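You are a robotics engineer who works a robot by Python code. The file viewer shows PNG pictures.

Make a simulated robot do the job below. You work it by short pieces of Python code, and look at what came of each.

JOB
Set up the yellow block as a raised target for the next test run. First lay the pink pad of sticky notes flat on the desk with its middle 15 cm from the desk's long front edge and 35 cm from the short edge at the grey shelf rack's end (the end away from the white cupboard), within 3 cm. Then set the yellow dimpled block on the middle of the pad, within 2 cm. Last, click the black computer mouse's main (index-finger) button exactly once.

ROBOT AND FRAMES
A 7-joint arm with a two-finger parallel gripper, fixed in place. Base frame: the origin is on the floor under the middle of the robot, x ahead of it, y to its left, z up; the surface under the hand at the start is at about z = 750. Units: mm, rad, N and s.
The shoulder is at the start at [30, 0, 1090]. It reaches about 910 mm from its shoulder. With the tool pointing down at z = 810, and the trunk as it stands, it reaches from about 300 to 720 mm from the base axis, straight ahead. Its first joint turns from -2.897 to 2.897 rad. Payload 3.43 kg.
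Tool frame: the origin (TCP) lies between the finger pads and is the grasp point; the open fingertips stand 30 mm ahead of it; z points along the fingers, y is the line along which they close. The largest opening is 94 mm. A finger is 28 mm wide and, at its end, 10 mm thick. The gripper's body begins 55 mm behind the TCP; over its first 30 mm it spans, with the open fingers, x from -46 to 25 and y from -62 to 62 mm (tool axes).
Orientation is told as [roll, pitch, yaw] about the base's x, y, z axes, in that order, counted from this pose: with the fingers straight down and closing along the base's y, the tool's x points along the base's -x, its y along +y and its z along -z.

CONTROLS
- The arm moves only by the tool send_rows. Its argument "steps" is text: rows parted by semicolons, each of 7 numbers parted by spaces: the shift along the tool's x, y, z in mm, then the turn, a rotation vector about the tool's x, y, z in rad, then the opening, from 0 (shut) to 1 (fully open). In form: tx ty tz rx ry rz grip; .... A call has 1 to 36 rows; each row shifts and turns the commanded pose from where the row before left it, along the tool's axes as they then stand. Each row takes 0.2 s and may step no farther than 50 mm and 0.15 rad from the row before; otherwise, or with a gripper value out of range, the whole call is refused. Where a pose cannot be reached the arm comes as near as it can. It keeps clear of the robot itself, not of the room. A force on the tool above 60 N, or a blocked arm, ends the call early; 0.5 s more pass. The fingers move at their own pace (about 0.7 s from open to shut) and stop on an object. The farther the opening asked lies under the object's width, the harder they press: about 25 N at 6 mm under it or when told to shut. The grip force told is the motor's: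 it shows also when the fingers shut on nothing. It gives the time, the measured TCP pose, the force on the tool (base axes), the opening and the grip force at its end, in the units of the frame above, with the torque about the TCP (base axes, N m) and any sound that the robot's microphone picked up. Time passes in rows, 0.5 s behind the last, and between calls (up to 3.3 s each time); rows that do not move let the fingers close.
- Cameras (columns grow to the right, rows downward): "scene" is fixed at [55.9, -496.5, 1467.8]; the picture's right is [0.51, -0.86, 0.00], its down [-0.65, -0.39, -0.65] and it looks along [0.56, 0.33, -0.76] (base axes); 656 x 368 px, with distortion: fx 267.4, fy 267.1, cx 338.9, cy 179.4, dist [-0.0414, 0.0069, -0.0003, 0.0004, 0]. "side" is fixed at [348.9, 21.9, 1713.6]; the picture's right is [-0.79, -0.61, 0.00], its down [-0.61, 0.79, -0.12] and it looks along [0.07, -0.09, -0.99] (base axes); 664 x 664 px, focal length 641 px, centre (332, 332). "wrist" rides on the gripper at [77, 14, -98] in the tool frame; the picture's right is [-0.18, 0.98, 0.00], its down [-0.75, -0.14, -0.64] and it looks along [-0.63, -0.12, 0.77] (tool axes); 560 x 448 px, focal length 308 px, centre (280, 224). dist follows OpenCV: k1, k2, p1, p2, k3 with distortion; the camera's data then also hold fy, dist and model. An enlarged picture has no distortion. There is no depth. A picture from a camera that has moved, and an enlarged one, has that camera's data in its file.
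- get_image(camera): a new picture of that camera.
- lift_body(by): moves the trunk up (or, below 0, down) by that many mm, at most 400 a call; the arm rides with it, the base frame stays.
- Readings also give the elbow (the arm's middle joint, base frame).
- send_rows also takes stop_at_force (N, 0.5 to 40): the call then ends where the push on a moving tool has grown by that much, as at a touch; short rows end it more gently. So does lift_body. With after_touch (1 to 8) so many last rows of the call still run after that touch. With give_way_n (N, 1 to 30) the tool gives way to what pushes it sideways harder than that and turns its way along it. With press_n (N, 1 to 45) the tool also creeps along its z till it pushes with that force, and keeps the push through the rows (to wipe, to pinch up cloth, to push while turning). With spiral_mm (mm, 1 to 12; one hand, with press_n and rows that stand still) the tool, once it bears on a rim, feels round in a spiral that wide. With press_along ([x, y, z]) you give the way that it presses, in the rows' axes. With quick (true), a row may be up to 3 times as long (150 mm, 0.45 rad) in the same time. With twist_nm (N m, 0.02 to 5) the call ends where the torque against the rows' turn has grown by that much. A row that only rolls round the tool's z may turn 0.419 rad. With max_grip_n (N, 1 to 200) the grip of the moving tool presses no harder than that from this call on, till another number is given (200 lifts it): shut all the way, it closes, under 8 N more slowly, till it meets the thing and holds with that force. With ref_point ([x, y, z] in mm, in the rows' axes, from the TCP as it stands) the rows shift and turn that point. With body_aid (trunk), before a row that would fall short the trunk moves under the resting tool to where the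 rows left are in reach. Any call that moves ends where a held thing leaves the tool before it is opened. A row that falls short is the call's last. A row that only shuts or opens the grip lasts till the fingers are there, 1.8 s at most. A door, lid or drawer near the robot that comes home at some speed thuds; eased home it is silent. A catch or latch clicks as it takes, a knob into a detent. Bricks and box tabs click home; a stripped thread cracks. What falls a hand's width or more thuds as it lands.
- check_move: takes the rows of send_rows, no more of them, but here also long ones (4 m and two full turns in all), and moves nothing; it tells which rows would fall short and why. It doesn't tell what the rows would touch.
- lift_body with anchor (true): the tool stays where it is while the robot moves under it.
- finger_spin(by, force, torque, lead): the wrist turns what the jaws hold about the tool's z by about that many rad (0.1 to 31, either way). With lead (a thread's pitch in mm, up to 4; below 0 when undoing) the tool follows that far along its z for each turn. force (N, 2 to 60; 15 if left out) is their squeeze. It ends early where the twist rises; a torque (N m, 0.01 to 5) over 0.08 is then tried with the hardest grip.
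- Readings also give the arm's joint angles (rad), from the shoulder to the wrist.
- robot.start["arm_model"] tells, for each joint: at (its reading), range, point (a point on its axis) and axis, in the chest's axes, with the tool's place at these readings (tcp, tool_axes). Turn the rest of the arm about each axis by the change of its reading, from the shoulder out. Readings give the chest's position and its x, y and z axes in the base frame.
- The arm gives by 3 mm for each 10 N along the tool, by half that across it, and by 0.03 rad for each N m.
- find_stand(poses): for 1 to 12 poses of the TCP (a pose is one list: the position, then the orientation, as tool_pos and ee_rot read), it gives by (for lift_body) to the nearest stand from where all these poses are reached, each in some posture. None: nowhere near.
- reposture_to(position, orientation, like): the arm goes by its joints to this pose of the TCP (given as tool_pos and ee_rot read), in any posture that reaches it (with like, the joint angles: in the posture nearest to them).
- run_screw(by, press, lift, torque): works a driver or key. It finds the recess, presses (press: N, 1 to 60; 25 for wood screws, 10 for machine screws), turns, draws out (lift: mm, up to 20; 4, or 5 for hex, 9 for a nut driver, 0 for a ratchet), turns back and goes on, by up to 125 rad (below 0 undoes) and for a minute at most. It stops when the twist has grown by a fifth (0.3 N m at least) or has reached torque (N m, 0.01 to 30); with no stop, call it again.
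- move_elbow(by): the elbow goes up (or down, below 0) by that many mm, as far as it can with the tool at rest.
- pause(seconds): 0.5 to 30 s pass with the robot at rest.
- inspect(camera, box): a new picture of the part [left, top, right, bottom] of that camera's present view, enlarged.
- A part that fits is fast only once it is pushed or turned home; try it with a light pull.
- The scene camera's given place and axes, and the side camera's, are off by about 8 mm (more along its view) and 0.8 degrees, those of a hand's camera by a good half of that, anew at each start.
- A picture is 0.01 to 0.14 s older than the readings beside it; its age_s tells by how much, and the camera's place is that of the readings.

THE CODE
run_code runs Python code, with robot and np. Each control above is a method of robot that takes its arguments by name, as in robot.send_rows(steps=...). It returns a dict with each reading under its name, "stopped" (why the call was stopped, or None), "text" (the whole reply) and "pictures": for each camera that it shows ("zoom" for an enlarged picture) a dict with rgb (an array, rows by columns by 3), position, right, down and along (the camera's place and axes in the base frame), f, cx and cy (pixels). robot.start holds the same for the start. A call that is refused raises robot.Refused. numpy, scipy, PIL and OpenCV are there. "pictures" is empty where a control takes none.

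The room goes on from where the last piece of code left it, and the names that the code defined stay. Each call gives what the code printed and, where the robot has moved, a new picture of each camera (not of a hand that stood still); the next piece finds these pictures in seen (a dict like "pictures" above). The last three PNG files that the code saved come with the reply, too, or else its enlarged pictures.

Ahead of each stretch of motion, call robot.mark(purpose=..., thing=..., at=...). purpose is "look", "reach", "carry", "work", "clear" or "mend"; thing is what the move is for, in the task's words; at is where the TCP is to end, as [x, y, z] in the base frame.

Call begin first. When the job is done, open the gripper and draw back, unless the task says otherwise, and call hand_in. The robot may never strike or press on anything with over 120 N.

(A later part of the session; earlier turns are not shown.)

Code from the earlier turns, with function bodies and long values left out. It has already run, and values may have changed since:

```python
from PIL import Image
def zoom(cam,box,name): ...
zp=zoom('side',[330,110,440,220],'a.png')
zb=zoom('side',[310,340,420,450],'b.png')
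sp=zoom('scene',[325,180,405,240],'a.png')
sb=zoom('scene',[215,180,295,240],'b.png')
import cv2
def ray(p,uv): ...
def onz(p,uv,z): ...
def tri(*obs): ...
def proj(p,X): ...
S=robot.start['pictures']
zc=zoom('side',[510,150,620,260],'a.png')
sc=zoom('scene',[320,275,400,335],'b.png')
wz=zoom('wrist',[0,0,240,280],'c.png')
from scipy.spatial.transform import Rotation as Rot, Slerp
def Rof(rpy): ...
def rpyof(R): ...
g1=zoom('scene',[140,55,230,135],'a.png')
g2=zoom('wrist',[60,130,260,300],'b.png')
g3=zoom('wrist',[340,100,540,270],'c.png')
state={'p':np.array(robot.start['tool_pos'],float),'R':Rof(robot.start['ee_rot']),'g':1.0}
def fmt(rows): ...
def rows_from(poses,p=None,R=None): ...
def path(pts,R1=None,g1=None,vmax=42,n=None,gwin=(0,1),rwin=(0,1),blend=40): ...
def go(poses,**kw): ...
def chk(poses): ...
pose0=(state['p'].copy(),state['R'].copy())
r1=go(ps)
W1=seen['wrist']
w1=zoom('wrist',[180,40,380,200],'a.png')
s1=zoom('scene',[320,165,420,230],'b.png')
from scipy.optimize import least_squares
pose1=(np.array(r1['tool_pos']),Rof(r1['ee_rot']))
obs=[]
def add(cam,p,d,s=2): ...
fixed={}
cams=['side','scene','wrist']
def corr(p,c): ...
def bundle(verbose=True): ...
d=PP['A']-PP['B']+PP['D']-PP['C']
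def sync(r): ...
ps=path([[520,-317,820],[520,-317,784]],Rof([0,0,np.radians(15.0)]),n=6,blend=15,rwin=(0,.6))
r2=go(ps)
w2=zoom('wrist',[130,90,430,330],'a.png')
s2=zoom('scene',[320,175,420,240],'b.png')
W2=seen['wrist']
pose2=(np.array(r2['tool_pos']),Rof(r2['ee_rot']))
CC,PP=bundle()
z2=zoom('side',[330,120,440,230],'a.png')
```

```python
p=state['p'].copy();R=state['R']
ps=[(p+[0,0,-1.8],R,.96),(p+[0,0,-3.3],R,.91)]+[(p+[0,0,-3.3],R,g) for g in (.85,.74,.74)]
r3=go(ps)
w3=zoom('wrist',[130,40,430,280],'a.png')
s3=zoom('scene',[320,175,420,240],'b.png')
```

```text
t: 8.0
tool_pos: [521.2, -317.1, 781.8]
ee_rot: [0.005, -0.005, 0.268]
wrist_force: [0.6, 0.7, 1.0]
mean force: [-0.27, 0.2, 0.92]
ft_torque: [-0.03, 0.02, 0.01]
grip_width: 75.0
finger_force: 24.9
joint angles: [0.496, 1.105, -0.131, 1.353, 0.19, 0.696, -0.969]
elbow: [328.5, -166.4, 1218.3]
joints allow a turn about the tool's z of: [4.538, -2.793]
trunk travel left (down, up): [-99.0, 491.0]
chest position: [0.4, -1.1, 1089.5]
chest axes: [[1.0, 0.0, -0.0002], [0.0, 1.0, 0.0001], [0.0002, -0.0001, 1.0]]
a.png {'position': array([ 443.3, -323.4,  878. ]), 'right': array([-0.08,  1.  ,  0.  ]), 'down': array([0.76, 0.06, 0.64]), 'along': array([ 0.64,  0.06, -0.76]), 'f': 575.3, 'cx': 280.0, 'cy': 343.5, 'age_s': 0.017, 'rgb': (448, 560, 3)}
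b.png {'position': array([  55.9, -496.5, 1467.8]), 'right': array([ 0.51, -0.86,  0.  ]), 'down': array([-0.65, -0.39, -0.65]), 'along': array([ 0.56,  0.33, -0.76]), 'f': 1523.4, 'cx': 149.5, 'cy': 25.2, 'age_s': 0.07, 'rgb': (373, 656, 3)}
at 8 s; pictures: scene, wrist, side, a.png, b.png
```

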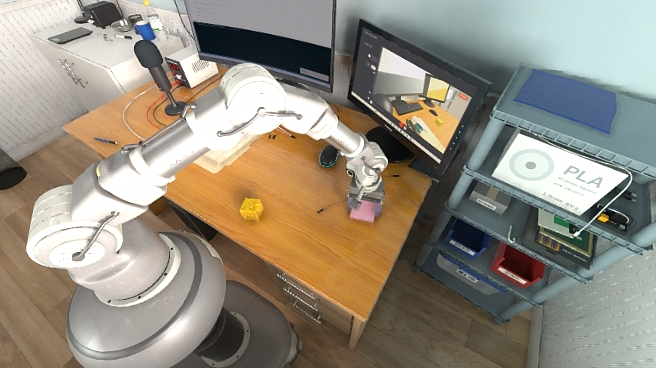

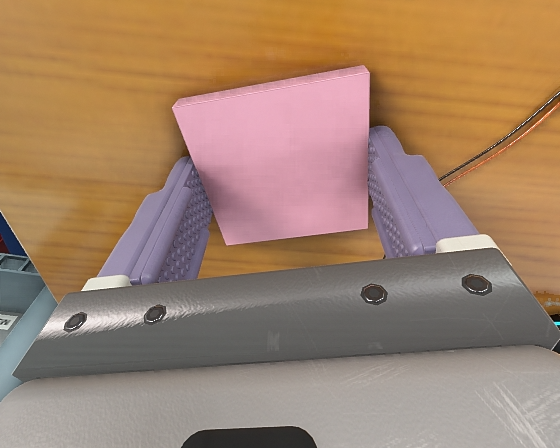

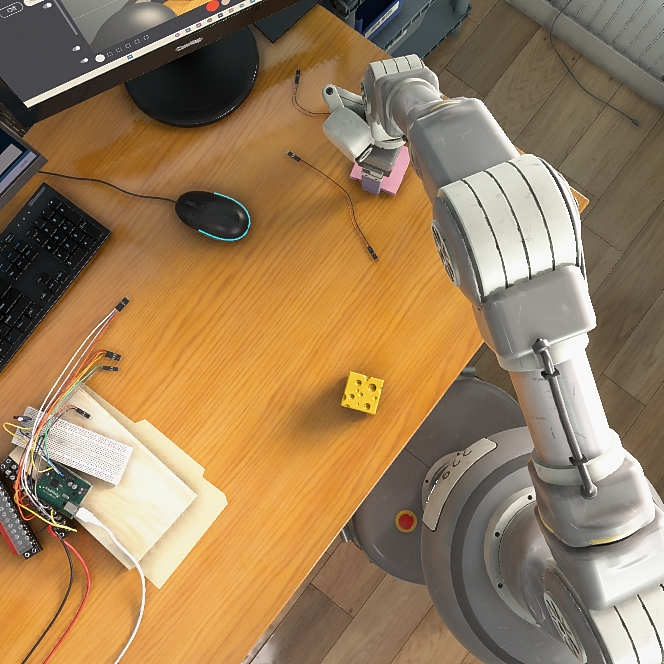

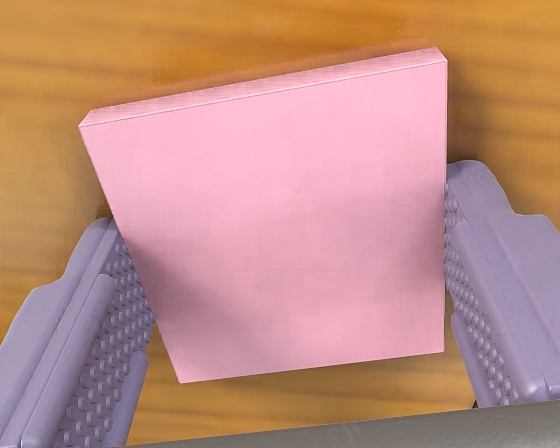

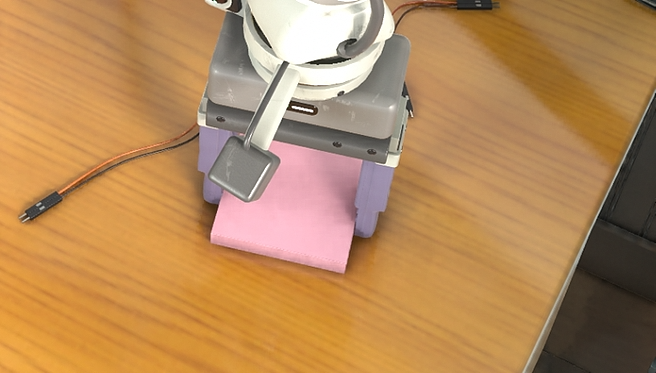

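```python
robot.mark(purpose='carry',thing='pink pad of sticky notes',at=[382,-119,781.5])
sync(r3);p=state['p'].copy()
ps=path([p+[0,0,50],[382,-119,832],[382,-119,785]],n=15,blend=35)
r4=go(ps)
```

```text
t: 11.5
tool_pos: [382.3, -118.3, 783.6]
ee_rot: [0.005, -0.005, 0.268]
wrist_force: [-0.3, 0.8, -0.4]
ft_torque: [-0.02, -0.01, 0.0]
grip_width: 75.0
finger_force: 24.2
joint angles: [0.295, 0.799, -0.038, 2.204, 0.241, 0.14, -0.827]
elbow: [303.7, -84.3, 1317.2]
joints allow a turn about the tool's z of: [4.712, -3.665]
trunk travel left (down, up): [-99.0, 491.0]
chest position: [0.5, -1.1, 1089.5]
chest axes: [[1.0, 0.0, -0.0003], [0.0, 1.0, 0.0001], [0.0003, -0.0001, 1.0]]
at 11 s; pictures: scene, wrist, side
```

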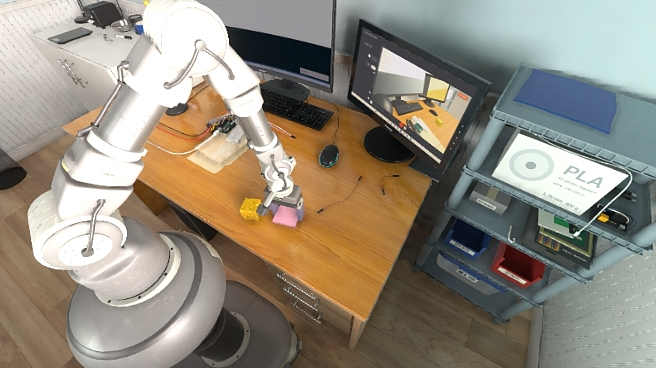

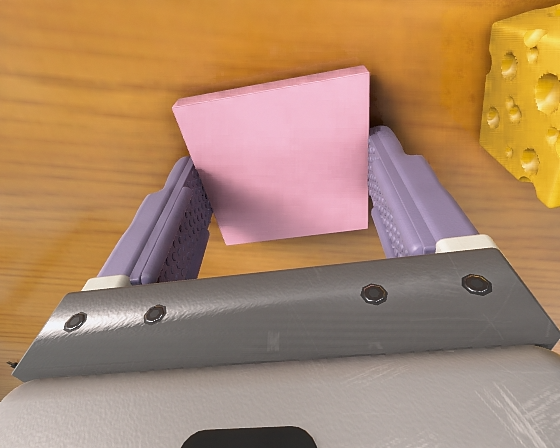

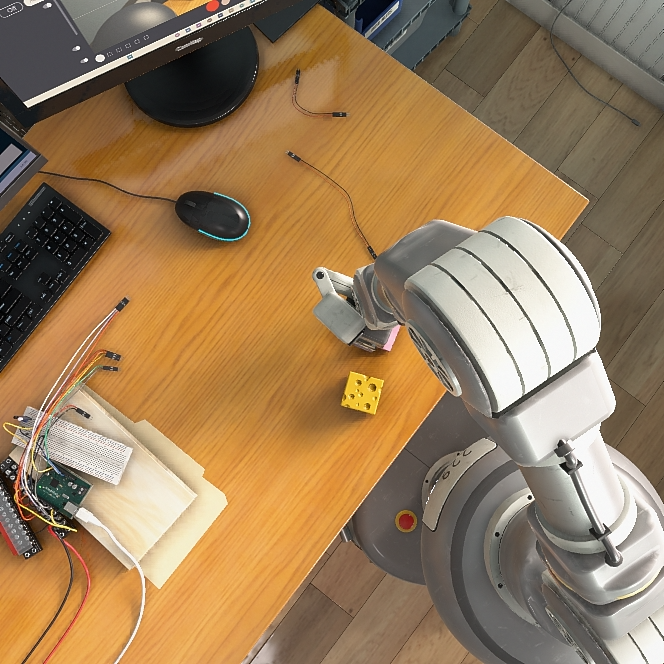

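```python
sync(r4);p=state['p'].copy();R=state['R'].copy()
r5=go([(p+[0,0,-d],R,.74) for d in (1,2,2.8)],stop_at_force=3)
```

```text
t: 12.3
tool_pos: [382.4, -117.2, 780.1]
ee_rot: [0.005, -0.005, 0.268]
wrist_force: [-1.0, 0.7, 0.7]
ft_torque: [-0.04, -0.04, -0.04]
grip_width: 75.0
finger_force: 23.8
joint angles: [0.297, 0.808, -0.037, 2.201, 0.241, 0.134, -0.827]
elbow: [305.7, -85.9, 1314.7]
joints allow a turn about the tool's z of: [4.712, -3.665]
trunk travel left (down, up): [-99.0, 491.0]
chest position: [0.5, -1.1, 1089.5]
chest axes: [[1.0, 0.0, -0.0003], [0.0, 1.0, 0.0001], [0.0003, -0.0001, 1.0]]
at 12 s; pictures: scene, wrist, side
```

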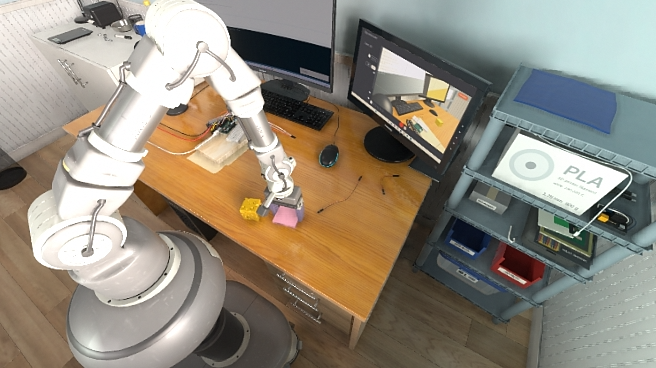

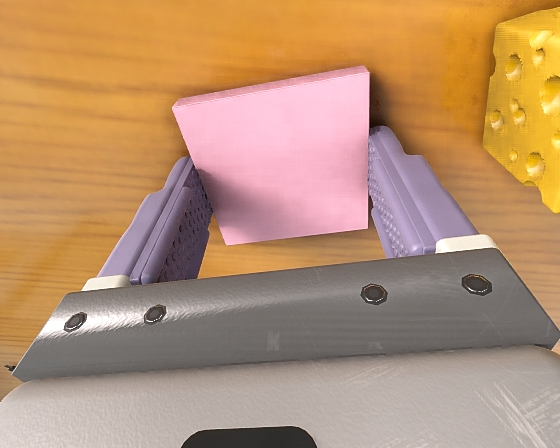

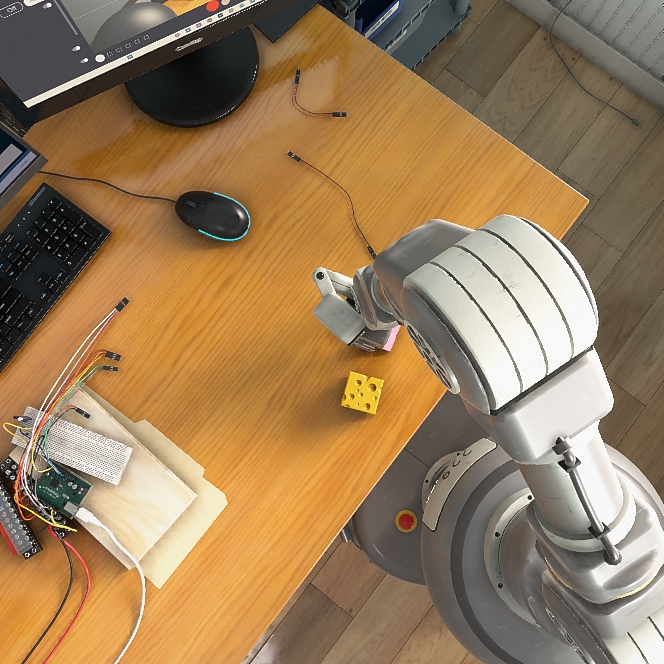

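```python
sync(r5);p=state['p'].copy();R=state['R'].copy()
Rb=Rof([0,0,np.radians(23.3)])
op=[(p,R,.95),(p,R,.95)]
g0=state['g'];state['g']=.95
ps=path([p+[0,0,75],[330,-17,855]],Rb,.9,n=10,blend=30,gwin=(.5,1),rwin=(.3,1))
state['g']=g0
c=robot.check_move(steps=fmt(rows_from(op+ps+[(np.array([330,-17,z]),Rb,.9) for z in (825,793)])))['text'];print(c)
if 'every row is in reach' in c:
    robot.mark(purpose='clear',thing='pink pad of sticky notes',at=list(p))
    go(op)
    robot.mark(purpose='reach',thing='yellow dimpled block',at=[330,-17,793])
    r6=go(ps)
    w6=zoom('wrist',[150,20,430,244],'a.png')
```

```text
every row is in reach
t: 13.2
tool_pos: [382.7, -117.3, 779.7]
ee_rot: [0.005, -0.005, 0.268]
wrist_force: [0.3, 0.2, -0.8]
mean force: [0.0, -0.01, 0.13]
ft_torque: [0.01, 0.0, 0.0]
grip_width: 89.0
finger_force: 0.0
joint angles: [0.297, 0.81, -0.037, 2.201, 0.241, 0.134, -0.827]
elbow: [305.7, -85.9, 1314.7]
joints allow a turn about the tool's z of: [4.712, -3.665]
trunk travel left (down, up): [-99.0, 491.0]
chest position: [0.5, -1.1, 1089.5]
chest axes: [[1.0, 0.0, -0.0002], [0.0, 1.0, 0.0001], [0.0002, -0.0001, 1.0]]
t: 15.7
tool_pos: [330.0, -19.2, 853.5]
ee_rot: [-0.004, -0.004, 0.401]
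wrist_force: [0.1, 0.1, -0.7]
ft_torque: [-0.01, 0.02, -0.01]
grip_width: 86.2
finger_force: 0.0
joint angles: [-0.002, 0.522, -0.068, 2.477, 0.227, 0.143, -0.684]
elbow: [242.5, -1.1, 1385.5]
joints allow a turn about the tool's z of: [4.712, -3.84]
trunk travel left (down, up): [-99.0, 491.0]
chest position: [0.4, -1.1, 1089.5]
chest axes: [[1.0, 0.0, -0.0002], [0.0, 1.0, 0.0], [0.0002, 0.0, 1.0]]
a.png {'position': array([252.6, -35.2, 950.9]), 'right': array([-0.22,  0.98, -0.  ]), 'down': array([0.75, 0.17, 0.65]), 'along': array([ 0.63,  0.14, -0.76]), 'f': 616.4, 'cx': 260.0, 'cy': 408.0, 'age_s': 0.023, 'rgb': (448, 560, 3)}
at 16 s; pictures: scene, wrist, side, a.png
```

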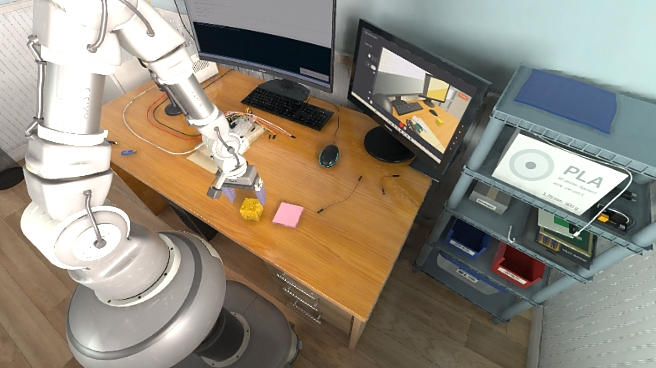

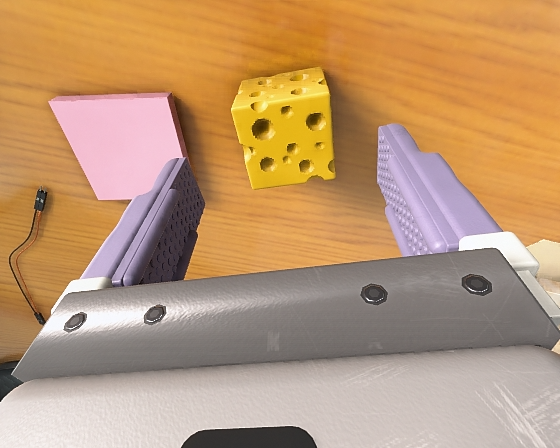

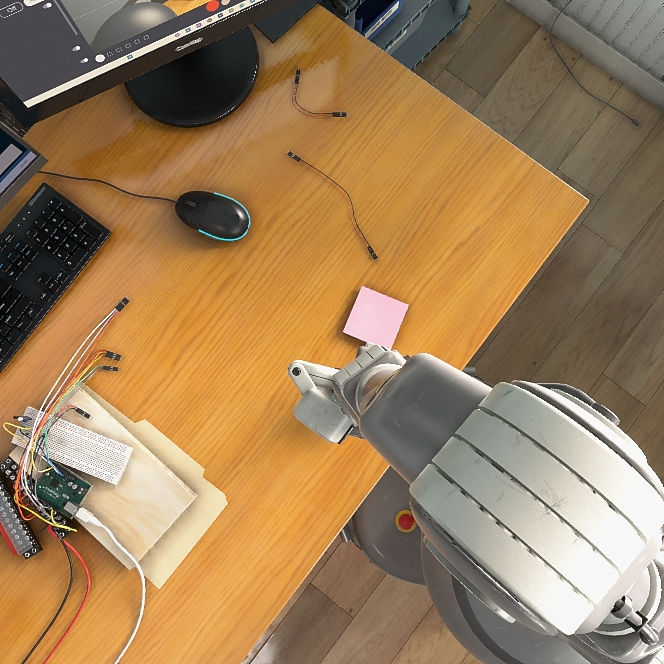

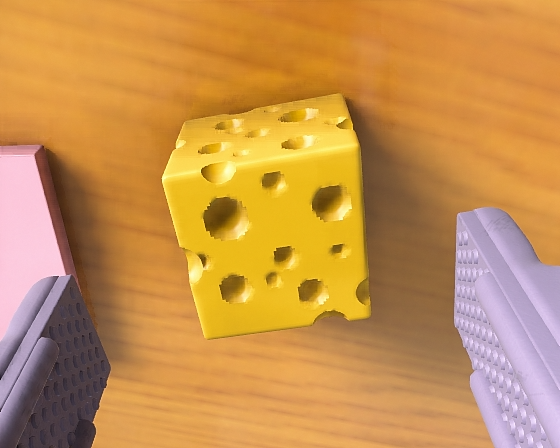

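```python
zp2=zoom('side',[320,262,430,372],'a.png')
def quad(p):
    im=p['rgb'].astype(int);m=((im[...,2]>150)&(im[...,0]>190)&(im[...,0]-im[...,1]>22)).astype(np.uint8)
    c=max(cv2.findContours(m,cv2.RETR_EXTERNAL,cv2.CHAIN_APPROX_NONE)[0],key=cv2.contourArea)
    return cv2.boxPoints(cv2.minAreaRect(c))
q=quad(zp2);print(q)
for nm,f in (('raw',lambda p:p),('fit',lambda p:corr(p,CC['side']))):
    zd=750 if nm=='raw' else 746
    c=np.mean([onz(f(zp2),uv,zd+10) for uv in q],0)
    k=onz(f(zc),(482,307),zd);e1=onz(f(S['side']),(325,553),zd);e2=onz(f(S['side']),(320,6),zd)
    dist=lambda a,b,c: abs(np.cross(b-a,c-a)[2])/np.linalg.norm(b-a)
    print(nm,c,'front',dist(k,e1,c),'short',dist(k,e2,c))
add('wrist',w6,dict(b2=(162,178),b3=(360,144),b4=(371,318),b1=(206,340)),4)
CC,PP=bundle()
print(np.mean([PP[k] for k in ('b1','b2','b3','b4')],0))
```

```text
a.png {'position': array([ 348.9,   21.9, 1713.6]), 'right': array([-0.79, -0.61,  0.  ]), 'down': array([-0.61,  0.79, -0.12]), 'along': array([ 0.07, -0.09, -0.99]), 'f': 3871.8, 'cx': 72.4, 'cy': 422.5, 'age_s': 0.097, 'rgb': (664, 664, 3)}
[[136.39 423.94]
 [251.67 142.5 ]
 [537.73 259.69]
 [422.44 541.12]]
raw [ 378.38 -123.7   760.  ] front 150.06677582525836 short 350.9502353649567
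fit [ 381.69 -118.36  756.  ] front 149.66609880194943 short 349.31281604459406
[[ -1.58   1.87   4.15  -1.5   -5.19  -2.44]
 [ -0.42  -3.92  -0.92   1.62   3.17   4.7 ]
 [  0.6    4.75   4.72   8.45  -2.02 -19.77]]
A [ 569.24 -343.61  754.1 ] [1.23 0.63 1.81]
B [ 495.52 -363.71  754.6 ] [1.07 0.75 2.38]
Bb [ 494.93 -363.34  745.98] [1.22 0.77 2.65]
C [ 475.36 -289.71  753.92] [0.87 0.65 1.85]
Cb [ 475.55 -290.    744.24] [0.89 0.64 1.85]
D [ 548.9  -269.75  754.59] [1.03 0.65 1.58]
b1 [363.45 -28.66 795.03] [1.05 0.79 1.83]
b2 [318.21 -48.07 794.61] [0.99 0.82 2.28]
b3 [298.52  -2.13 795.72] [0.89 0.79 2.02]
b4 [344.33  17.24 795.44] [1.14 0.93 2.14]
k [ 232.38 -469.5   742.33] [1.24 1.6  3.97]
w [ 433.7  -190.48  746.71] [1.23 1.05 2.16]
w2 [ 611.65 -350.52  747.51] [1.52 0.89 2.69]
rms 0.583352297037278 [('scene', 'b2', array([-2.37, -0.37]))]
[331.13 -15.41 795.2 ]
at 16 s; pictures: a.png
```

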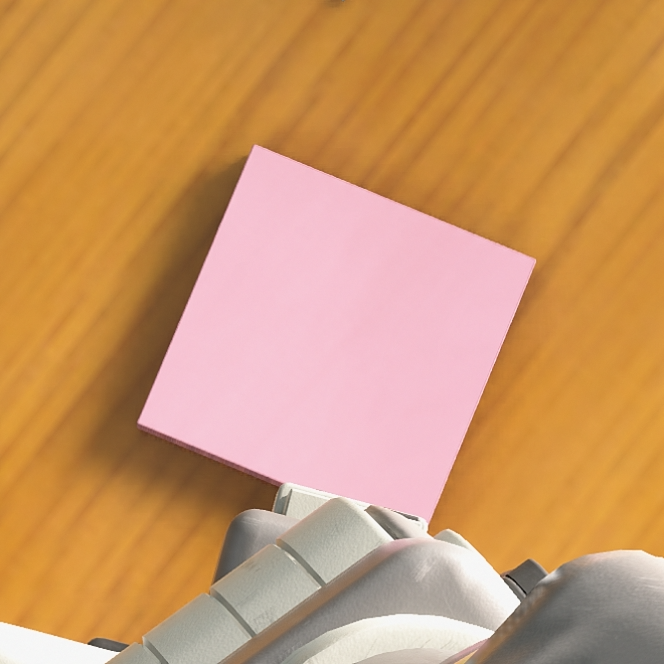

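```python
sync(r6)
ps=path([[331,-16.5,797]],Rb,.8,n=5,gwin=(.3,1))
e=ps[-1]
ps+=[(e[0],e[1],g) for g in (.47,.47)]
r7=go(ps)
s7=zoom('scene',[205,165,315,240],'a.png')
```

```text
t: 17.9
tool_pos: [329.4, -14.6, 798.4]
ee_rot: [-0.001, 0.002, 0.413]
wrist_force: [-0.1, 0.3, 0.3]
mean force: [0.34, 0.55, 0.0]
ft_torque: [-0.01, -0.02, 0.01]
grip_width: 53.7
finger_force: 24.2
joint angles: [0.051, 0.717, 0.0, 2.436, 0.227, -0.01, -0.691]
elbow: [295.6, -14.0, 1341.6]
joints allow a turn about the tool's z of: [5.061, -5.411]
trunk travel left (down, up): [-99.0, 491.0]
chest position: [0.4, -1.0, 1089.5]
chest axes: [[1.0, 0.0, -0.0002], [0.0, 1.0, 0.0], [0.0002, 0.0, 1.0]]
a.png {'position': array([  55.9, -496.5, 1467.8]), 'right': array([ 0.51, -0.86,  0.  ]), 'down': array([-0.65, -0.39, -0.65]), 'along': array([ 0.56,  0.33, -0.76]), 'f': 1311.4, 'cx': 719.3, 'cy': 71.5, 'age_s': 0.088, 'rgb': (373, 656, 3)}
at 18 s; pictures: scene, wrist, side, a.png
```

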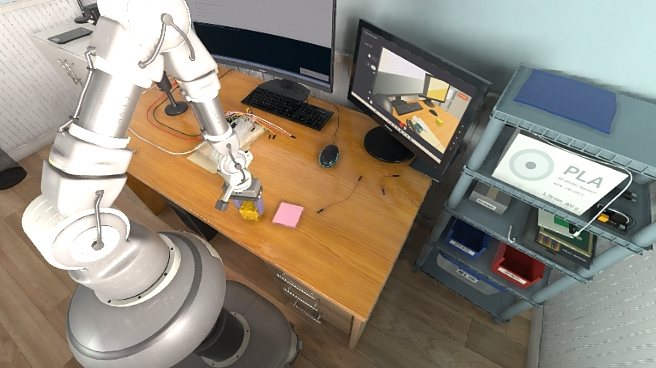

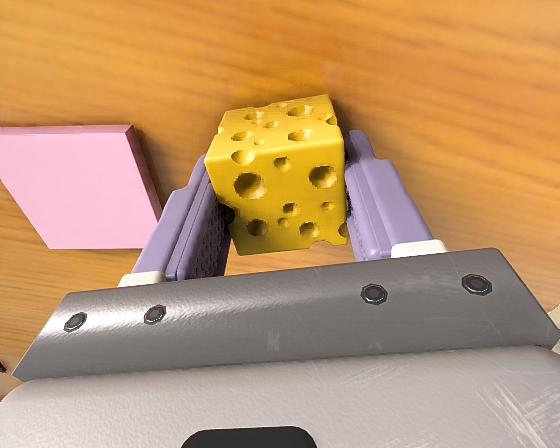

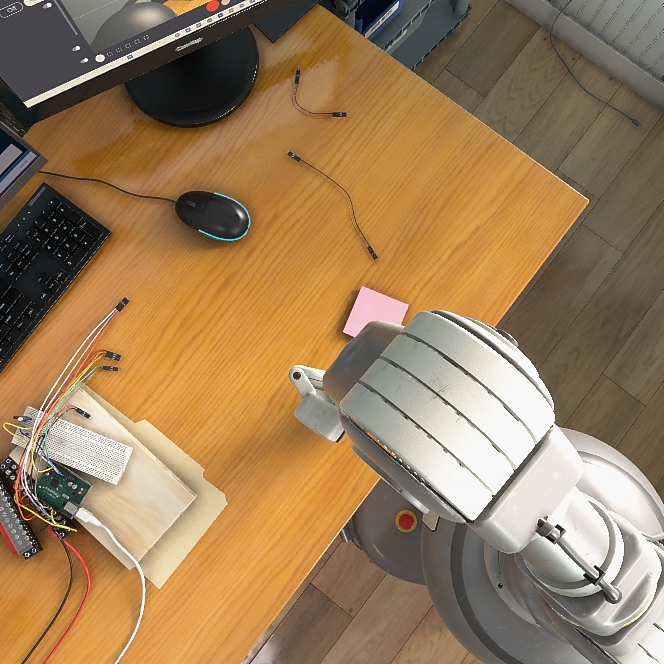

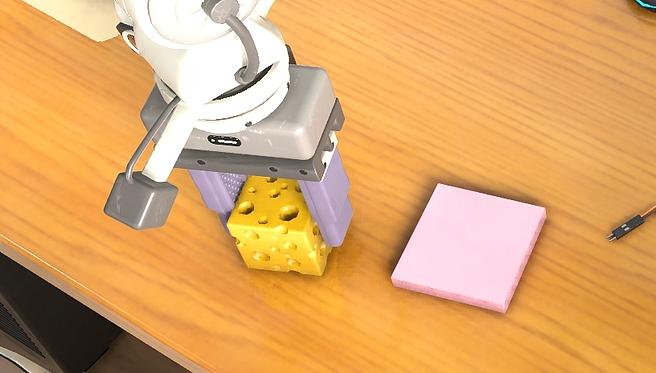

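```python
robot.mark(purpose='carry',thing='yellow dimpled block',at=[381,-118,808])
sync(r7);p=state['p'].copy()
ps=path([p+[0,0,42],[381,-118,843],[381,-118,813]],Rof([-0.001,0.002,0.268]),n=11,blend=28,rwin=(.15,.85))
r8=go(ps)
s8=zoom('scene',[235,170,345,245],'a.png')
```

```text
t: 20.6
tool_pos: [380.1, -119.6, 812.2]
ee_rot: [-0.001, 0.005, 0.27]
wrist_force: [0.0, 1.3, -0.1]
ft_torque: [-0.02, 0.01, 0.03]
grip_width: 53.7
finger_force: 24.1
joint angles: [0.253, 0.719, -0.084, 2.222, 0.251, 0.213, -0.833]
elbow: [288.4, -69.8, 1338.9]
joints allow a turn about the tool's z of: [4.712, -3.491]
trunk travel left (down, up): [-99.0, 491.0]
chest position: [0.5, -1.1, 1089.4]
chest axes: [[1.0, 0.0, -0.0003], [0.0, 1.0, 0.0001], [0.0003, -0.0001, 1.0]]
a.png {'position': array([  55.9, -496.5, 1467.8]), 'right': array([ 0.51, -0.86,  0.  ]), 'down': array([-0.65, -0.39, -0.65]), 'along': array([ 0.56,  0.33, -0.76]), 'f': 1317.5, 'cx': 571.2, 'cy': 46.4, 'age_s': 0.068, 'rgb': (373, 656, 3)}
at 21 s; pictures: scene, wrist, side, a.png
```

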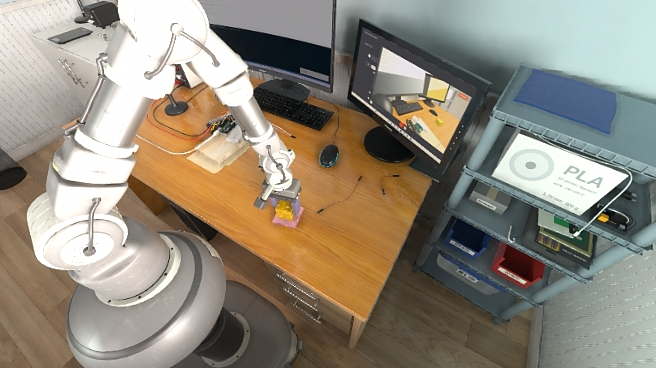

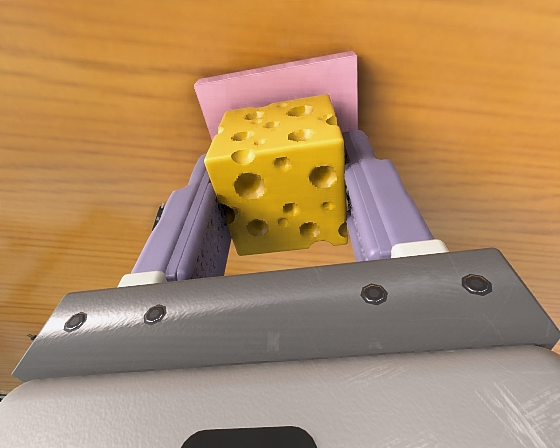

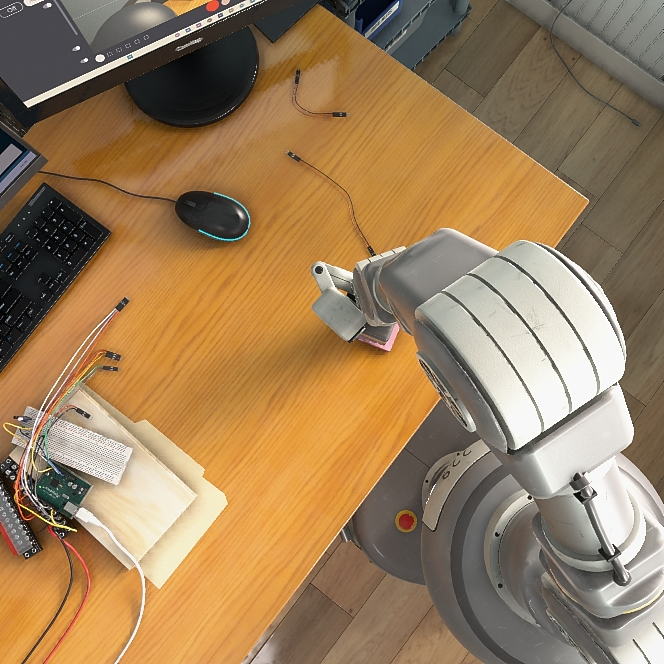

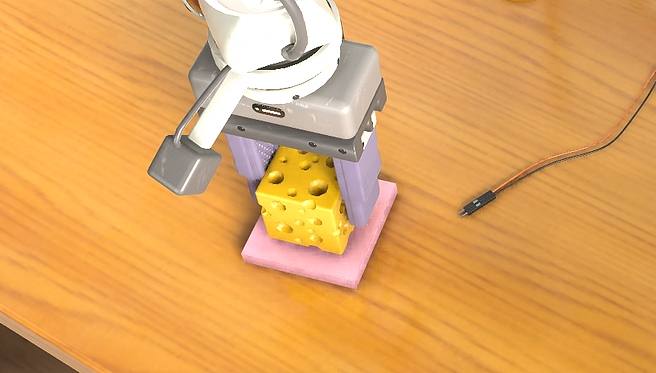

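```python
sync(r8);p=state['p'].copy();R=state['R'].copy()
r9=go([(p+[.5,1,-d],R,.47) for d in (2,3.5,4.5,5.5,6.3,7)],stop_at_force=3)
zm=zoom('side',[160,160,270,270],'a.png')
sm=zoom('scene',[290,125,370,185],'b.png')
def bright(p,name,box=None,s=1,gam=.5):
    im=Image.fromarray((255*(p['rgb']/255.)**gam).astype(np.uint8))
    if box: im=im.crop(box)
    im.resize((im.width*s,im.height*s),Image.BICUBIC).save(name)
bright(zm,'a.png',(60,150,360,450),3);bright(sm,'b.png',(240,100,410,280),5)
```

```text
t: 22.3
tool_pos: [382.6, -117.6, 808.8]
ee_rot: [-0.001, 0.004, 0.27]
wrist_force: [-0.7, -0.1, 1.5]
ft_torque: [-0.05, -0.03, -0.02]
grip_width: 53.7
finger_force: 24.3
joint angles: [0.253, 0.733, -0.079, 2.218, 0.253, 0.202, -0.829]
elbow: [292.9, -72.4, 1335.8]
joints allow a turn about the tool's z of: [4.712, -3.491]
trunk travel left (down, up): [-99.0, 491.0]
chest position: [0.3, -1.0, 1089.4]
chest axes: [[1.0, 0.0, -0.0001], [0.0, 1.0, 0.0], [0.0001, 0.0, 1.0]]
stopped in row 6: the force on the tool changed by as much as was asked; the commanded pose now lies on the row's line, as far along as the tool got
a.png {'position': array([ 348.9,   21.9, 1713.6]), 'right': array([-0.79, -0.61,  0.  ]), 'down': array([-0.61,  0.79, -0.12]), 'along': array([ 0.07, -0.09, -0.99]), 'f': 3871.8, 'cx': 1038.3, 'cy': 1038.3, 'age_s': 0.091, 'rgb': (664, 664, 3)}
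b.png {'position': array([  55.9, -496.5, 1467.8]), 'right': array([ 0.51, -0.86,  0.  ]), 'down': array([-0.65, -0.39, -0.65]), 'along': array([ 0.56,  0.33, -0.76]), 'f': 1656.2, 'cx': 383.5, 'cy': 338.2, 'age_s': 0.102, 'rgb': (373, 656, 3)}
at 22 s; pictures: scene, wrist, side, a.png, b.png
```

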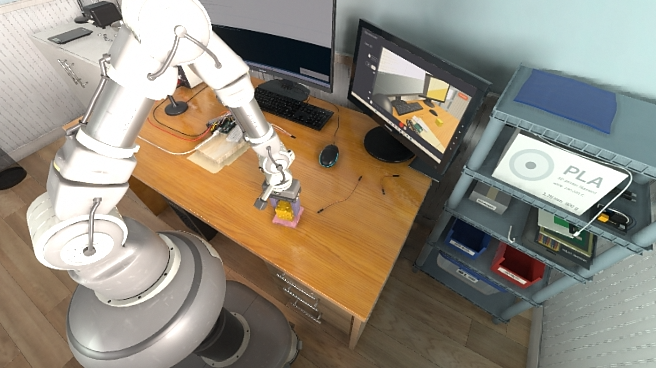

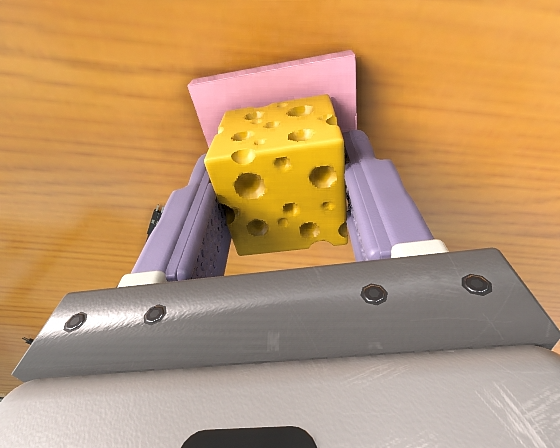

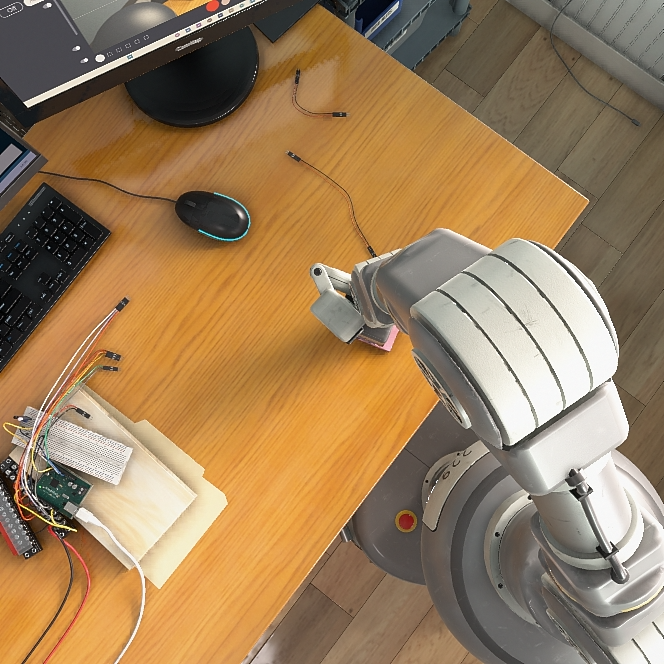

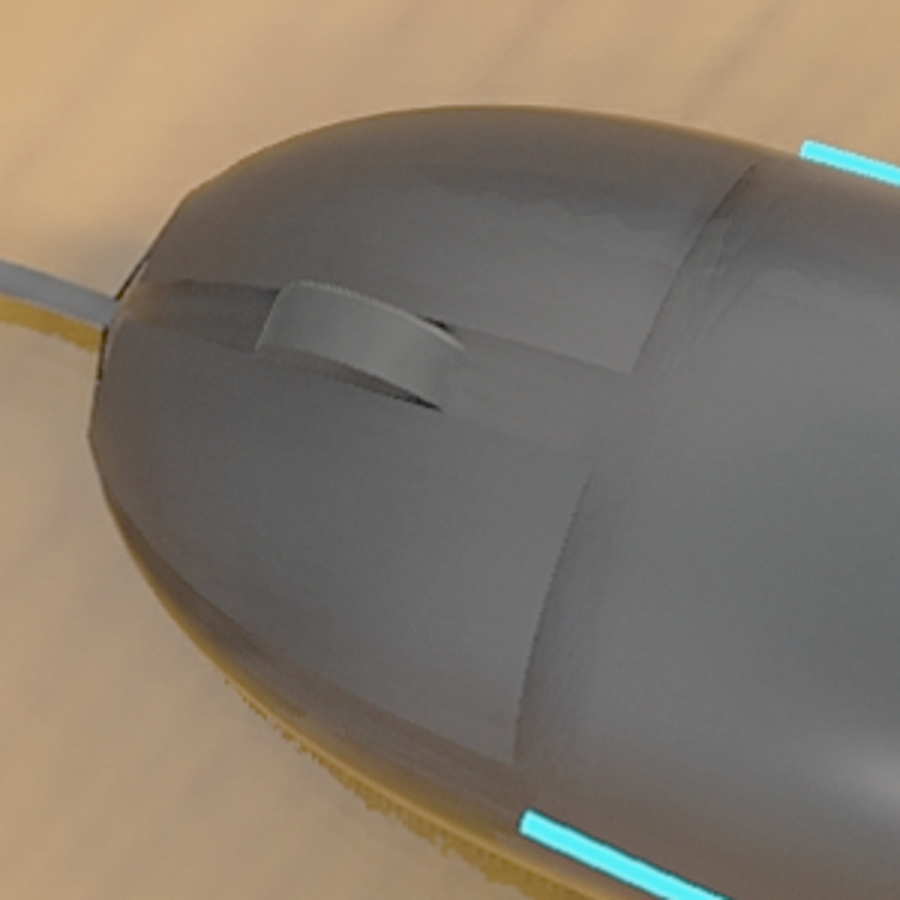

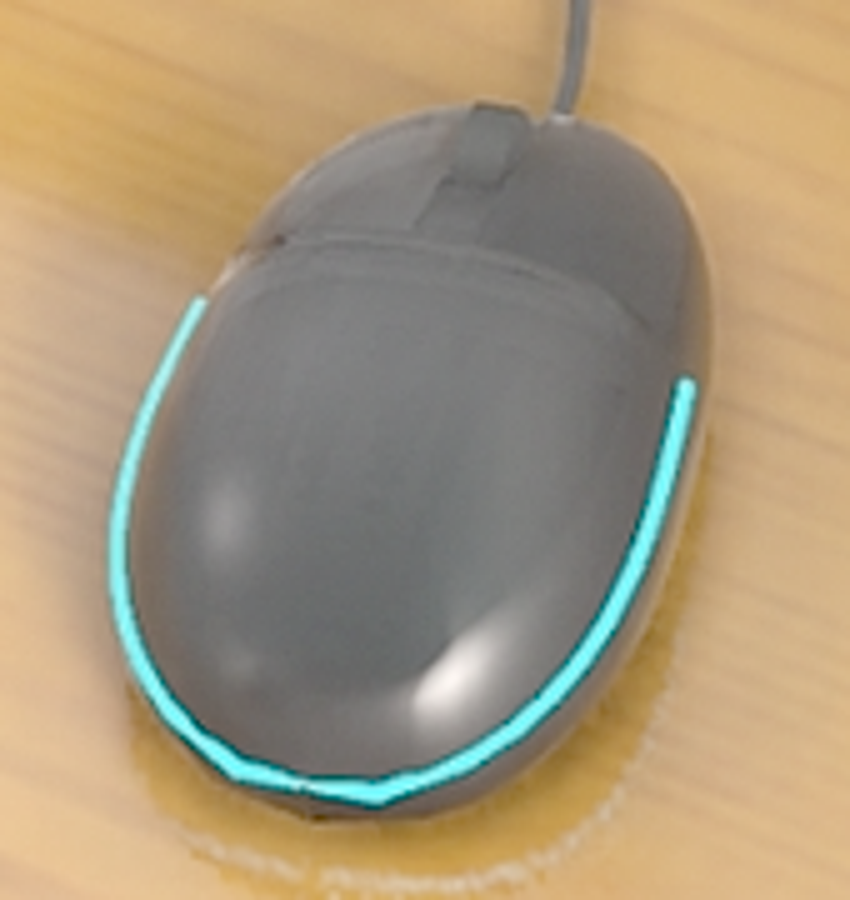

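```python
Z=lambda u,v:(60+u/3,150+v/3);Q=lambda u,v:(240+u/5,100+v/5)
mz=dict(ledL=Z(525,820),ledR=Z(803,150),whL=Z(440,408),whR=Z(465,348),inL=Z(592,465),inR=Z(632,372),outL=Z(515,760),outR=Z(755,168))
ms=dict(ledL=Q(200,298),ledR=Q(686,380),whL=Q(440,182),whR=Q(500,192),inL=Q(412,232),inR=Q(478,245),outL=Q(235,255),outR=Q(650,330))
zmc=corr(zm,CC['side']);smc=corr(sm,CC['scene'])
M={}
for k in mz:
    M[k],e=tri((zmc,mz[k]),(smc,ms[k]));print(k,M[k],e)
lv=M['ledL']-M['ledR'];lv[2]=0;lv/=np.linalg.norm(lv);fw=np.array([lv[1],-lv[0],0]);o=(M['ledL']+M['ledR'])/2;o[2]=0
print('heading',np.degrees(np.arctan2(fw[1],fw[0])),o)
loc=lambda X:np.array([(X-o)@fw,(X-o)@lv,X[2]])
for k in M: print(k,loc(M[k]))
for n,uv,z in [('nose',Z(112,312),762),('wheel front L',Z(258,348),775),('wheel top',Z(360,320),784),('btn mid',Z(330,540),775),('btn front outer',Z(150,540),764),('tail',(538,400),757)]:
    X=onz(zmc,uv,z);print(n,X,loc(X))
print('keyboard corner',onz(corr(S['side'],CC['side']),(110,232),765),'monitor base',onz(corr(S['side'],CC['side']),(190,127),760))
print('mon bottom edge',[onz(corr(S['side'],CC['side']),uv,836) for uv in [(28,128),(255,22)]])
```

```text
ledL [674.61 -59.13 766.38] [0.38 0.38]
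ledR [ 692.9  -118.19  765.78] [0.36 0.36]
whL [697.99 -80.55 777.48] [0.19 0.19]
whR [701.01 -86.51 775.64] [0.63 0.63]
inL [684.12 -84.47 781.53] [0.51 0.51]
inR [686.49 -92.56 781.34] [0.4 0.4]
outL [676.88 -62.42 772.85] [1.09 1.09]
outR [ 692.58 -113.45  772.28] [0.2 0.2]
heading 17.202823760726222 [683.75 -88.66   0.  ]
ledL [  0.    30.92 766.38]
ledR [  0.   -30.92 765.78]
whL [ 16.     3.53 777.48]
whR [ 17.12  -3.05 775.64]
inL [  1.59   3.89 781.53]
inR [  1.46  -4.54 781.34]
outL [  1.19  27.09 772.85]
outR [  1.1  -26.3  772.28]
nose [731.07 -71.9  762.  ] [ 50.16   2.02 762.  ]
wheel front L [714.29 -75.64 775.  ] [ 33.02   3.4  775.  ]
wheel top [705.65 -81.67 784.  ] [ 22.98   0.2  784.  ]
btn mid [699.15 -66.64 775.  ] [ 21.22  16.48 775.  ]
btn front outer [715.2  -58.44 764.  ] [ 38.98  19.56 764.  ]
tail [ 620.82 -111.41  757.  ] [-66.85  -3.12 757.  ]
keyboard corner [779.23  25.81 765.  ] monitor base [ 791.25 -177.86  760.  ]
mon bottom edge [array([937.83, -18.73, 836.  ]), array([ 782.43, -343.09,  836.  ])]
at 22 s; pictures: none, as the robot has not moved
```

```python
print('left monitor corner',tri((S['side'],(47,162)),(S['scene'],(331,93))))
sync(r9);p=state['p'].copy();R=state['R'].copy()
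Rm=Rof([0,0,np.radians(17.2)])
T=o+32*fw+21*lv;print(T)
op=[(p,R,.8),(p,R,.8)]
g0=state['g'];state['g']=.8
ps=path([p+[0,0,70],T+[0,0,868],T+[0,0,822]],Rm,0,n=17,blend=35,gwin=(.35,.85),rwin=(.2,.8))
state['g']=g0
chk(op+ps+[(T+[0,0,z],Rm,0) for z in (810,800,795,850,880)])
```

```text
left monitor corner (array([837.13,  -0.91, 905.74]), array([2.67, 2.67]))
[708.11 -59.13   0.  ]
every row is in reach
at 22 s; pictures: scene, wrist, side
```

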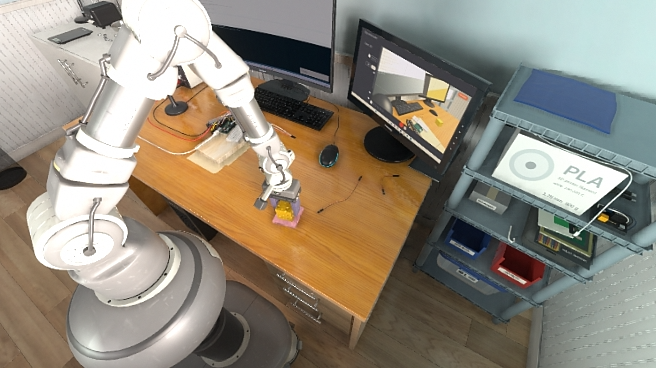

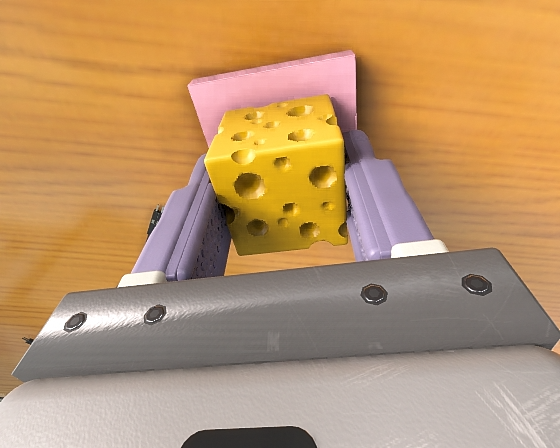

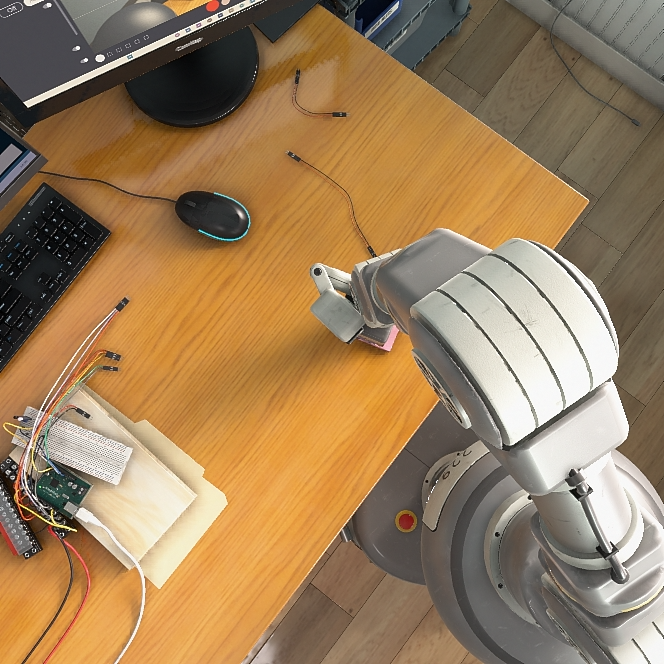

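```python
sd=corr(S['side'],CC['side'])
def toolpt(L):
    f=lambda v:np.concatenate([proj(sd,np.array(r['tool_pos'])+Rof(r['ee_rot'])@v)-uv for r,uv in L])
    s=least_squares(f,[-70,0,-200]);return s.x,np.abs(s.fun).max()
for L in ([(robot.start,(124,466)),(r1,(336,68)),(r6,(296,371)),(r9,(317,271))],[(robot.start,(96,528)),(r1,(328,107)),(r6,(293,412)),(r9,(310,310))]):
    v,e=toolpt(L);print(v,e,T+[0,0,805]+Rm@v)
```

```text
[ -86.78    3.58 -142.84] 0.7714147451840745 [789.95 -30.05 947.84]
[ -75.55   51.09 -143.25] 2.846152487474342 [765.17  12.01 948.25]
at 22 s; pictures: none, as the robot has not moved
```

```python
robot.mark(purpose='clear',thing='yellow dimpled block',at=list(p))
go(op)
robot.mark(purpose='reach',thing="black computer mouse's main button",at=list(T+[0,0,822]))
r10=go(ps)
w10=zoom('wrist',[190,70,350,198],'a.png');bright(w10,'a.png',None,2,.6)
s10=zoom('scene',[290,115,370,175],'b.png');bright(s10,'b.png',(200,50,480,340),3,.6)
z10=zoom('side',[140,160,250,270],'c.png')
```

```text
t: 23.3
tool_pos: [382.9, -117.6, 808.4]
ee_rot: [-0.001, 0.005, 0.27]
wrist_force: [-0.2, 0.6, -0.7]
mean force: [-0.3, 0.02, 0.59]
ft_torque: [-0.01, -0.02, 0.04]
grip_width: 75.5
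finger_force: 0.1
joint angles: [0.253, 0.733, -0.079, 2.217, 0.253, 0.202, -0.829]
elbow: [292.9, -72.4, 1335.8]
joints allow a turn about the tool's z of: [4.712, -3.491]
trunk travel left (down, up): [-99.0, 491.0]
chest position: [0.5, -1.1, 1089.4]
chest axes: [[1.0, 0.0, -0.0002], [0.0, 1.0, 0.0001], [0.0002, -0.0001, 1.0]]
t: 27.3
tool_pos: [708.1, -60.7, 821.2]
ee_rot: [0.003, 0.0, 0.295]
wrist_force: [0.5, -0.1, 0.0]
ft_torque: [0.0, 0.01, 0.01]
grip_width: 0.1
finger_force: 19.1
joint angles: [0.038, 1.332, -0.159, 0.7, 0.175, 1.119, -0.445]
elbow: [390.9, -17.8, 1141.7]
joints allow a turn about the tool's z of: [3.665, -2.793]
trunk travel left (down, up): [-99.0, 491.0]
chest position: [0.6, -1.0, 1089.5]
chest axes: [[1.0, 0.0, -0.0003], [0.0, 1.0, 0.0], [0.0003, 0.0, 1.0]]
a.png {'position': array([629.8, -69.3, 918.6]), 'right': array([-0.11,  0.99,  0.  ]), 'down': array([0.76, 0.08, 0.64]), 'along': array([ 0.64,  0.07, -0.77]), 'f': 1078.7, 'cx': 315.0, 'cy': 539.0, 'age_s': 0.038, 'rgb': (448, 560, 3)}
b.png {'position': array([  55.9, -496.5, 1467.8]), 'right': array([ 0.51, -0.86,  0.  ]), 'down': array([-0.65, -0.39, -0.65]), 'along': array([ 0.56,  0.33, -0.76]), 'f': 1656.2, 'cx': 383.5, 'cy': 400.5, 'age_s': 0.091, 'rgb': (373, 656, 3)}
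c.png {'position': array([ 348.9,   21.9, 1713.6]), 'right': array([-0.79, -0.61,  0.  ]), 'down': array([-0.61,  0.79, -0.12]), 'along': array([ 0.07, -0.09, -0.99]), 'f': 3871.8, 'cx': 1159.0, 'cy': 1038.3, 'age_s': 0.08, 'rgb': (664, 664, 3)}
at 27 s; pictures: scene, wrist, side, a.png, b.png, c.png
```

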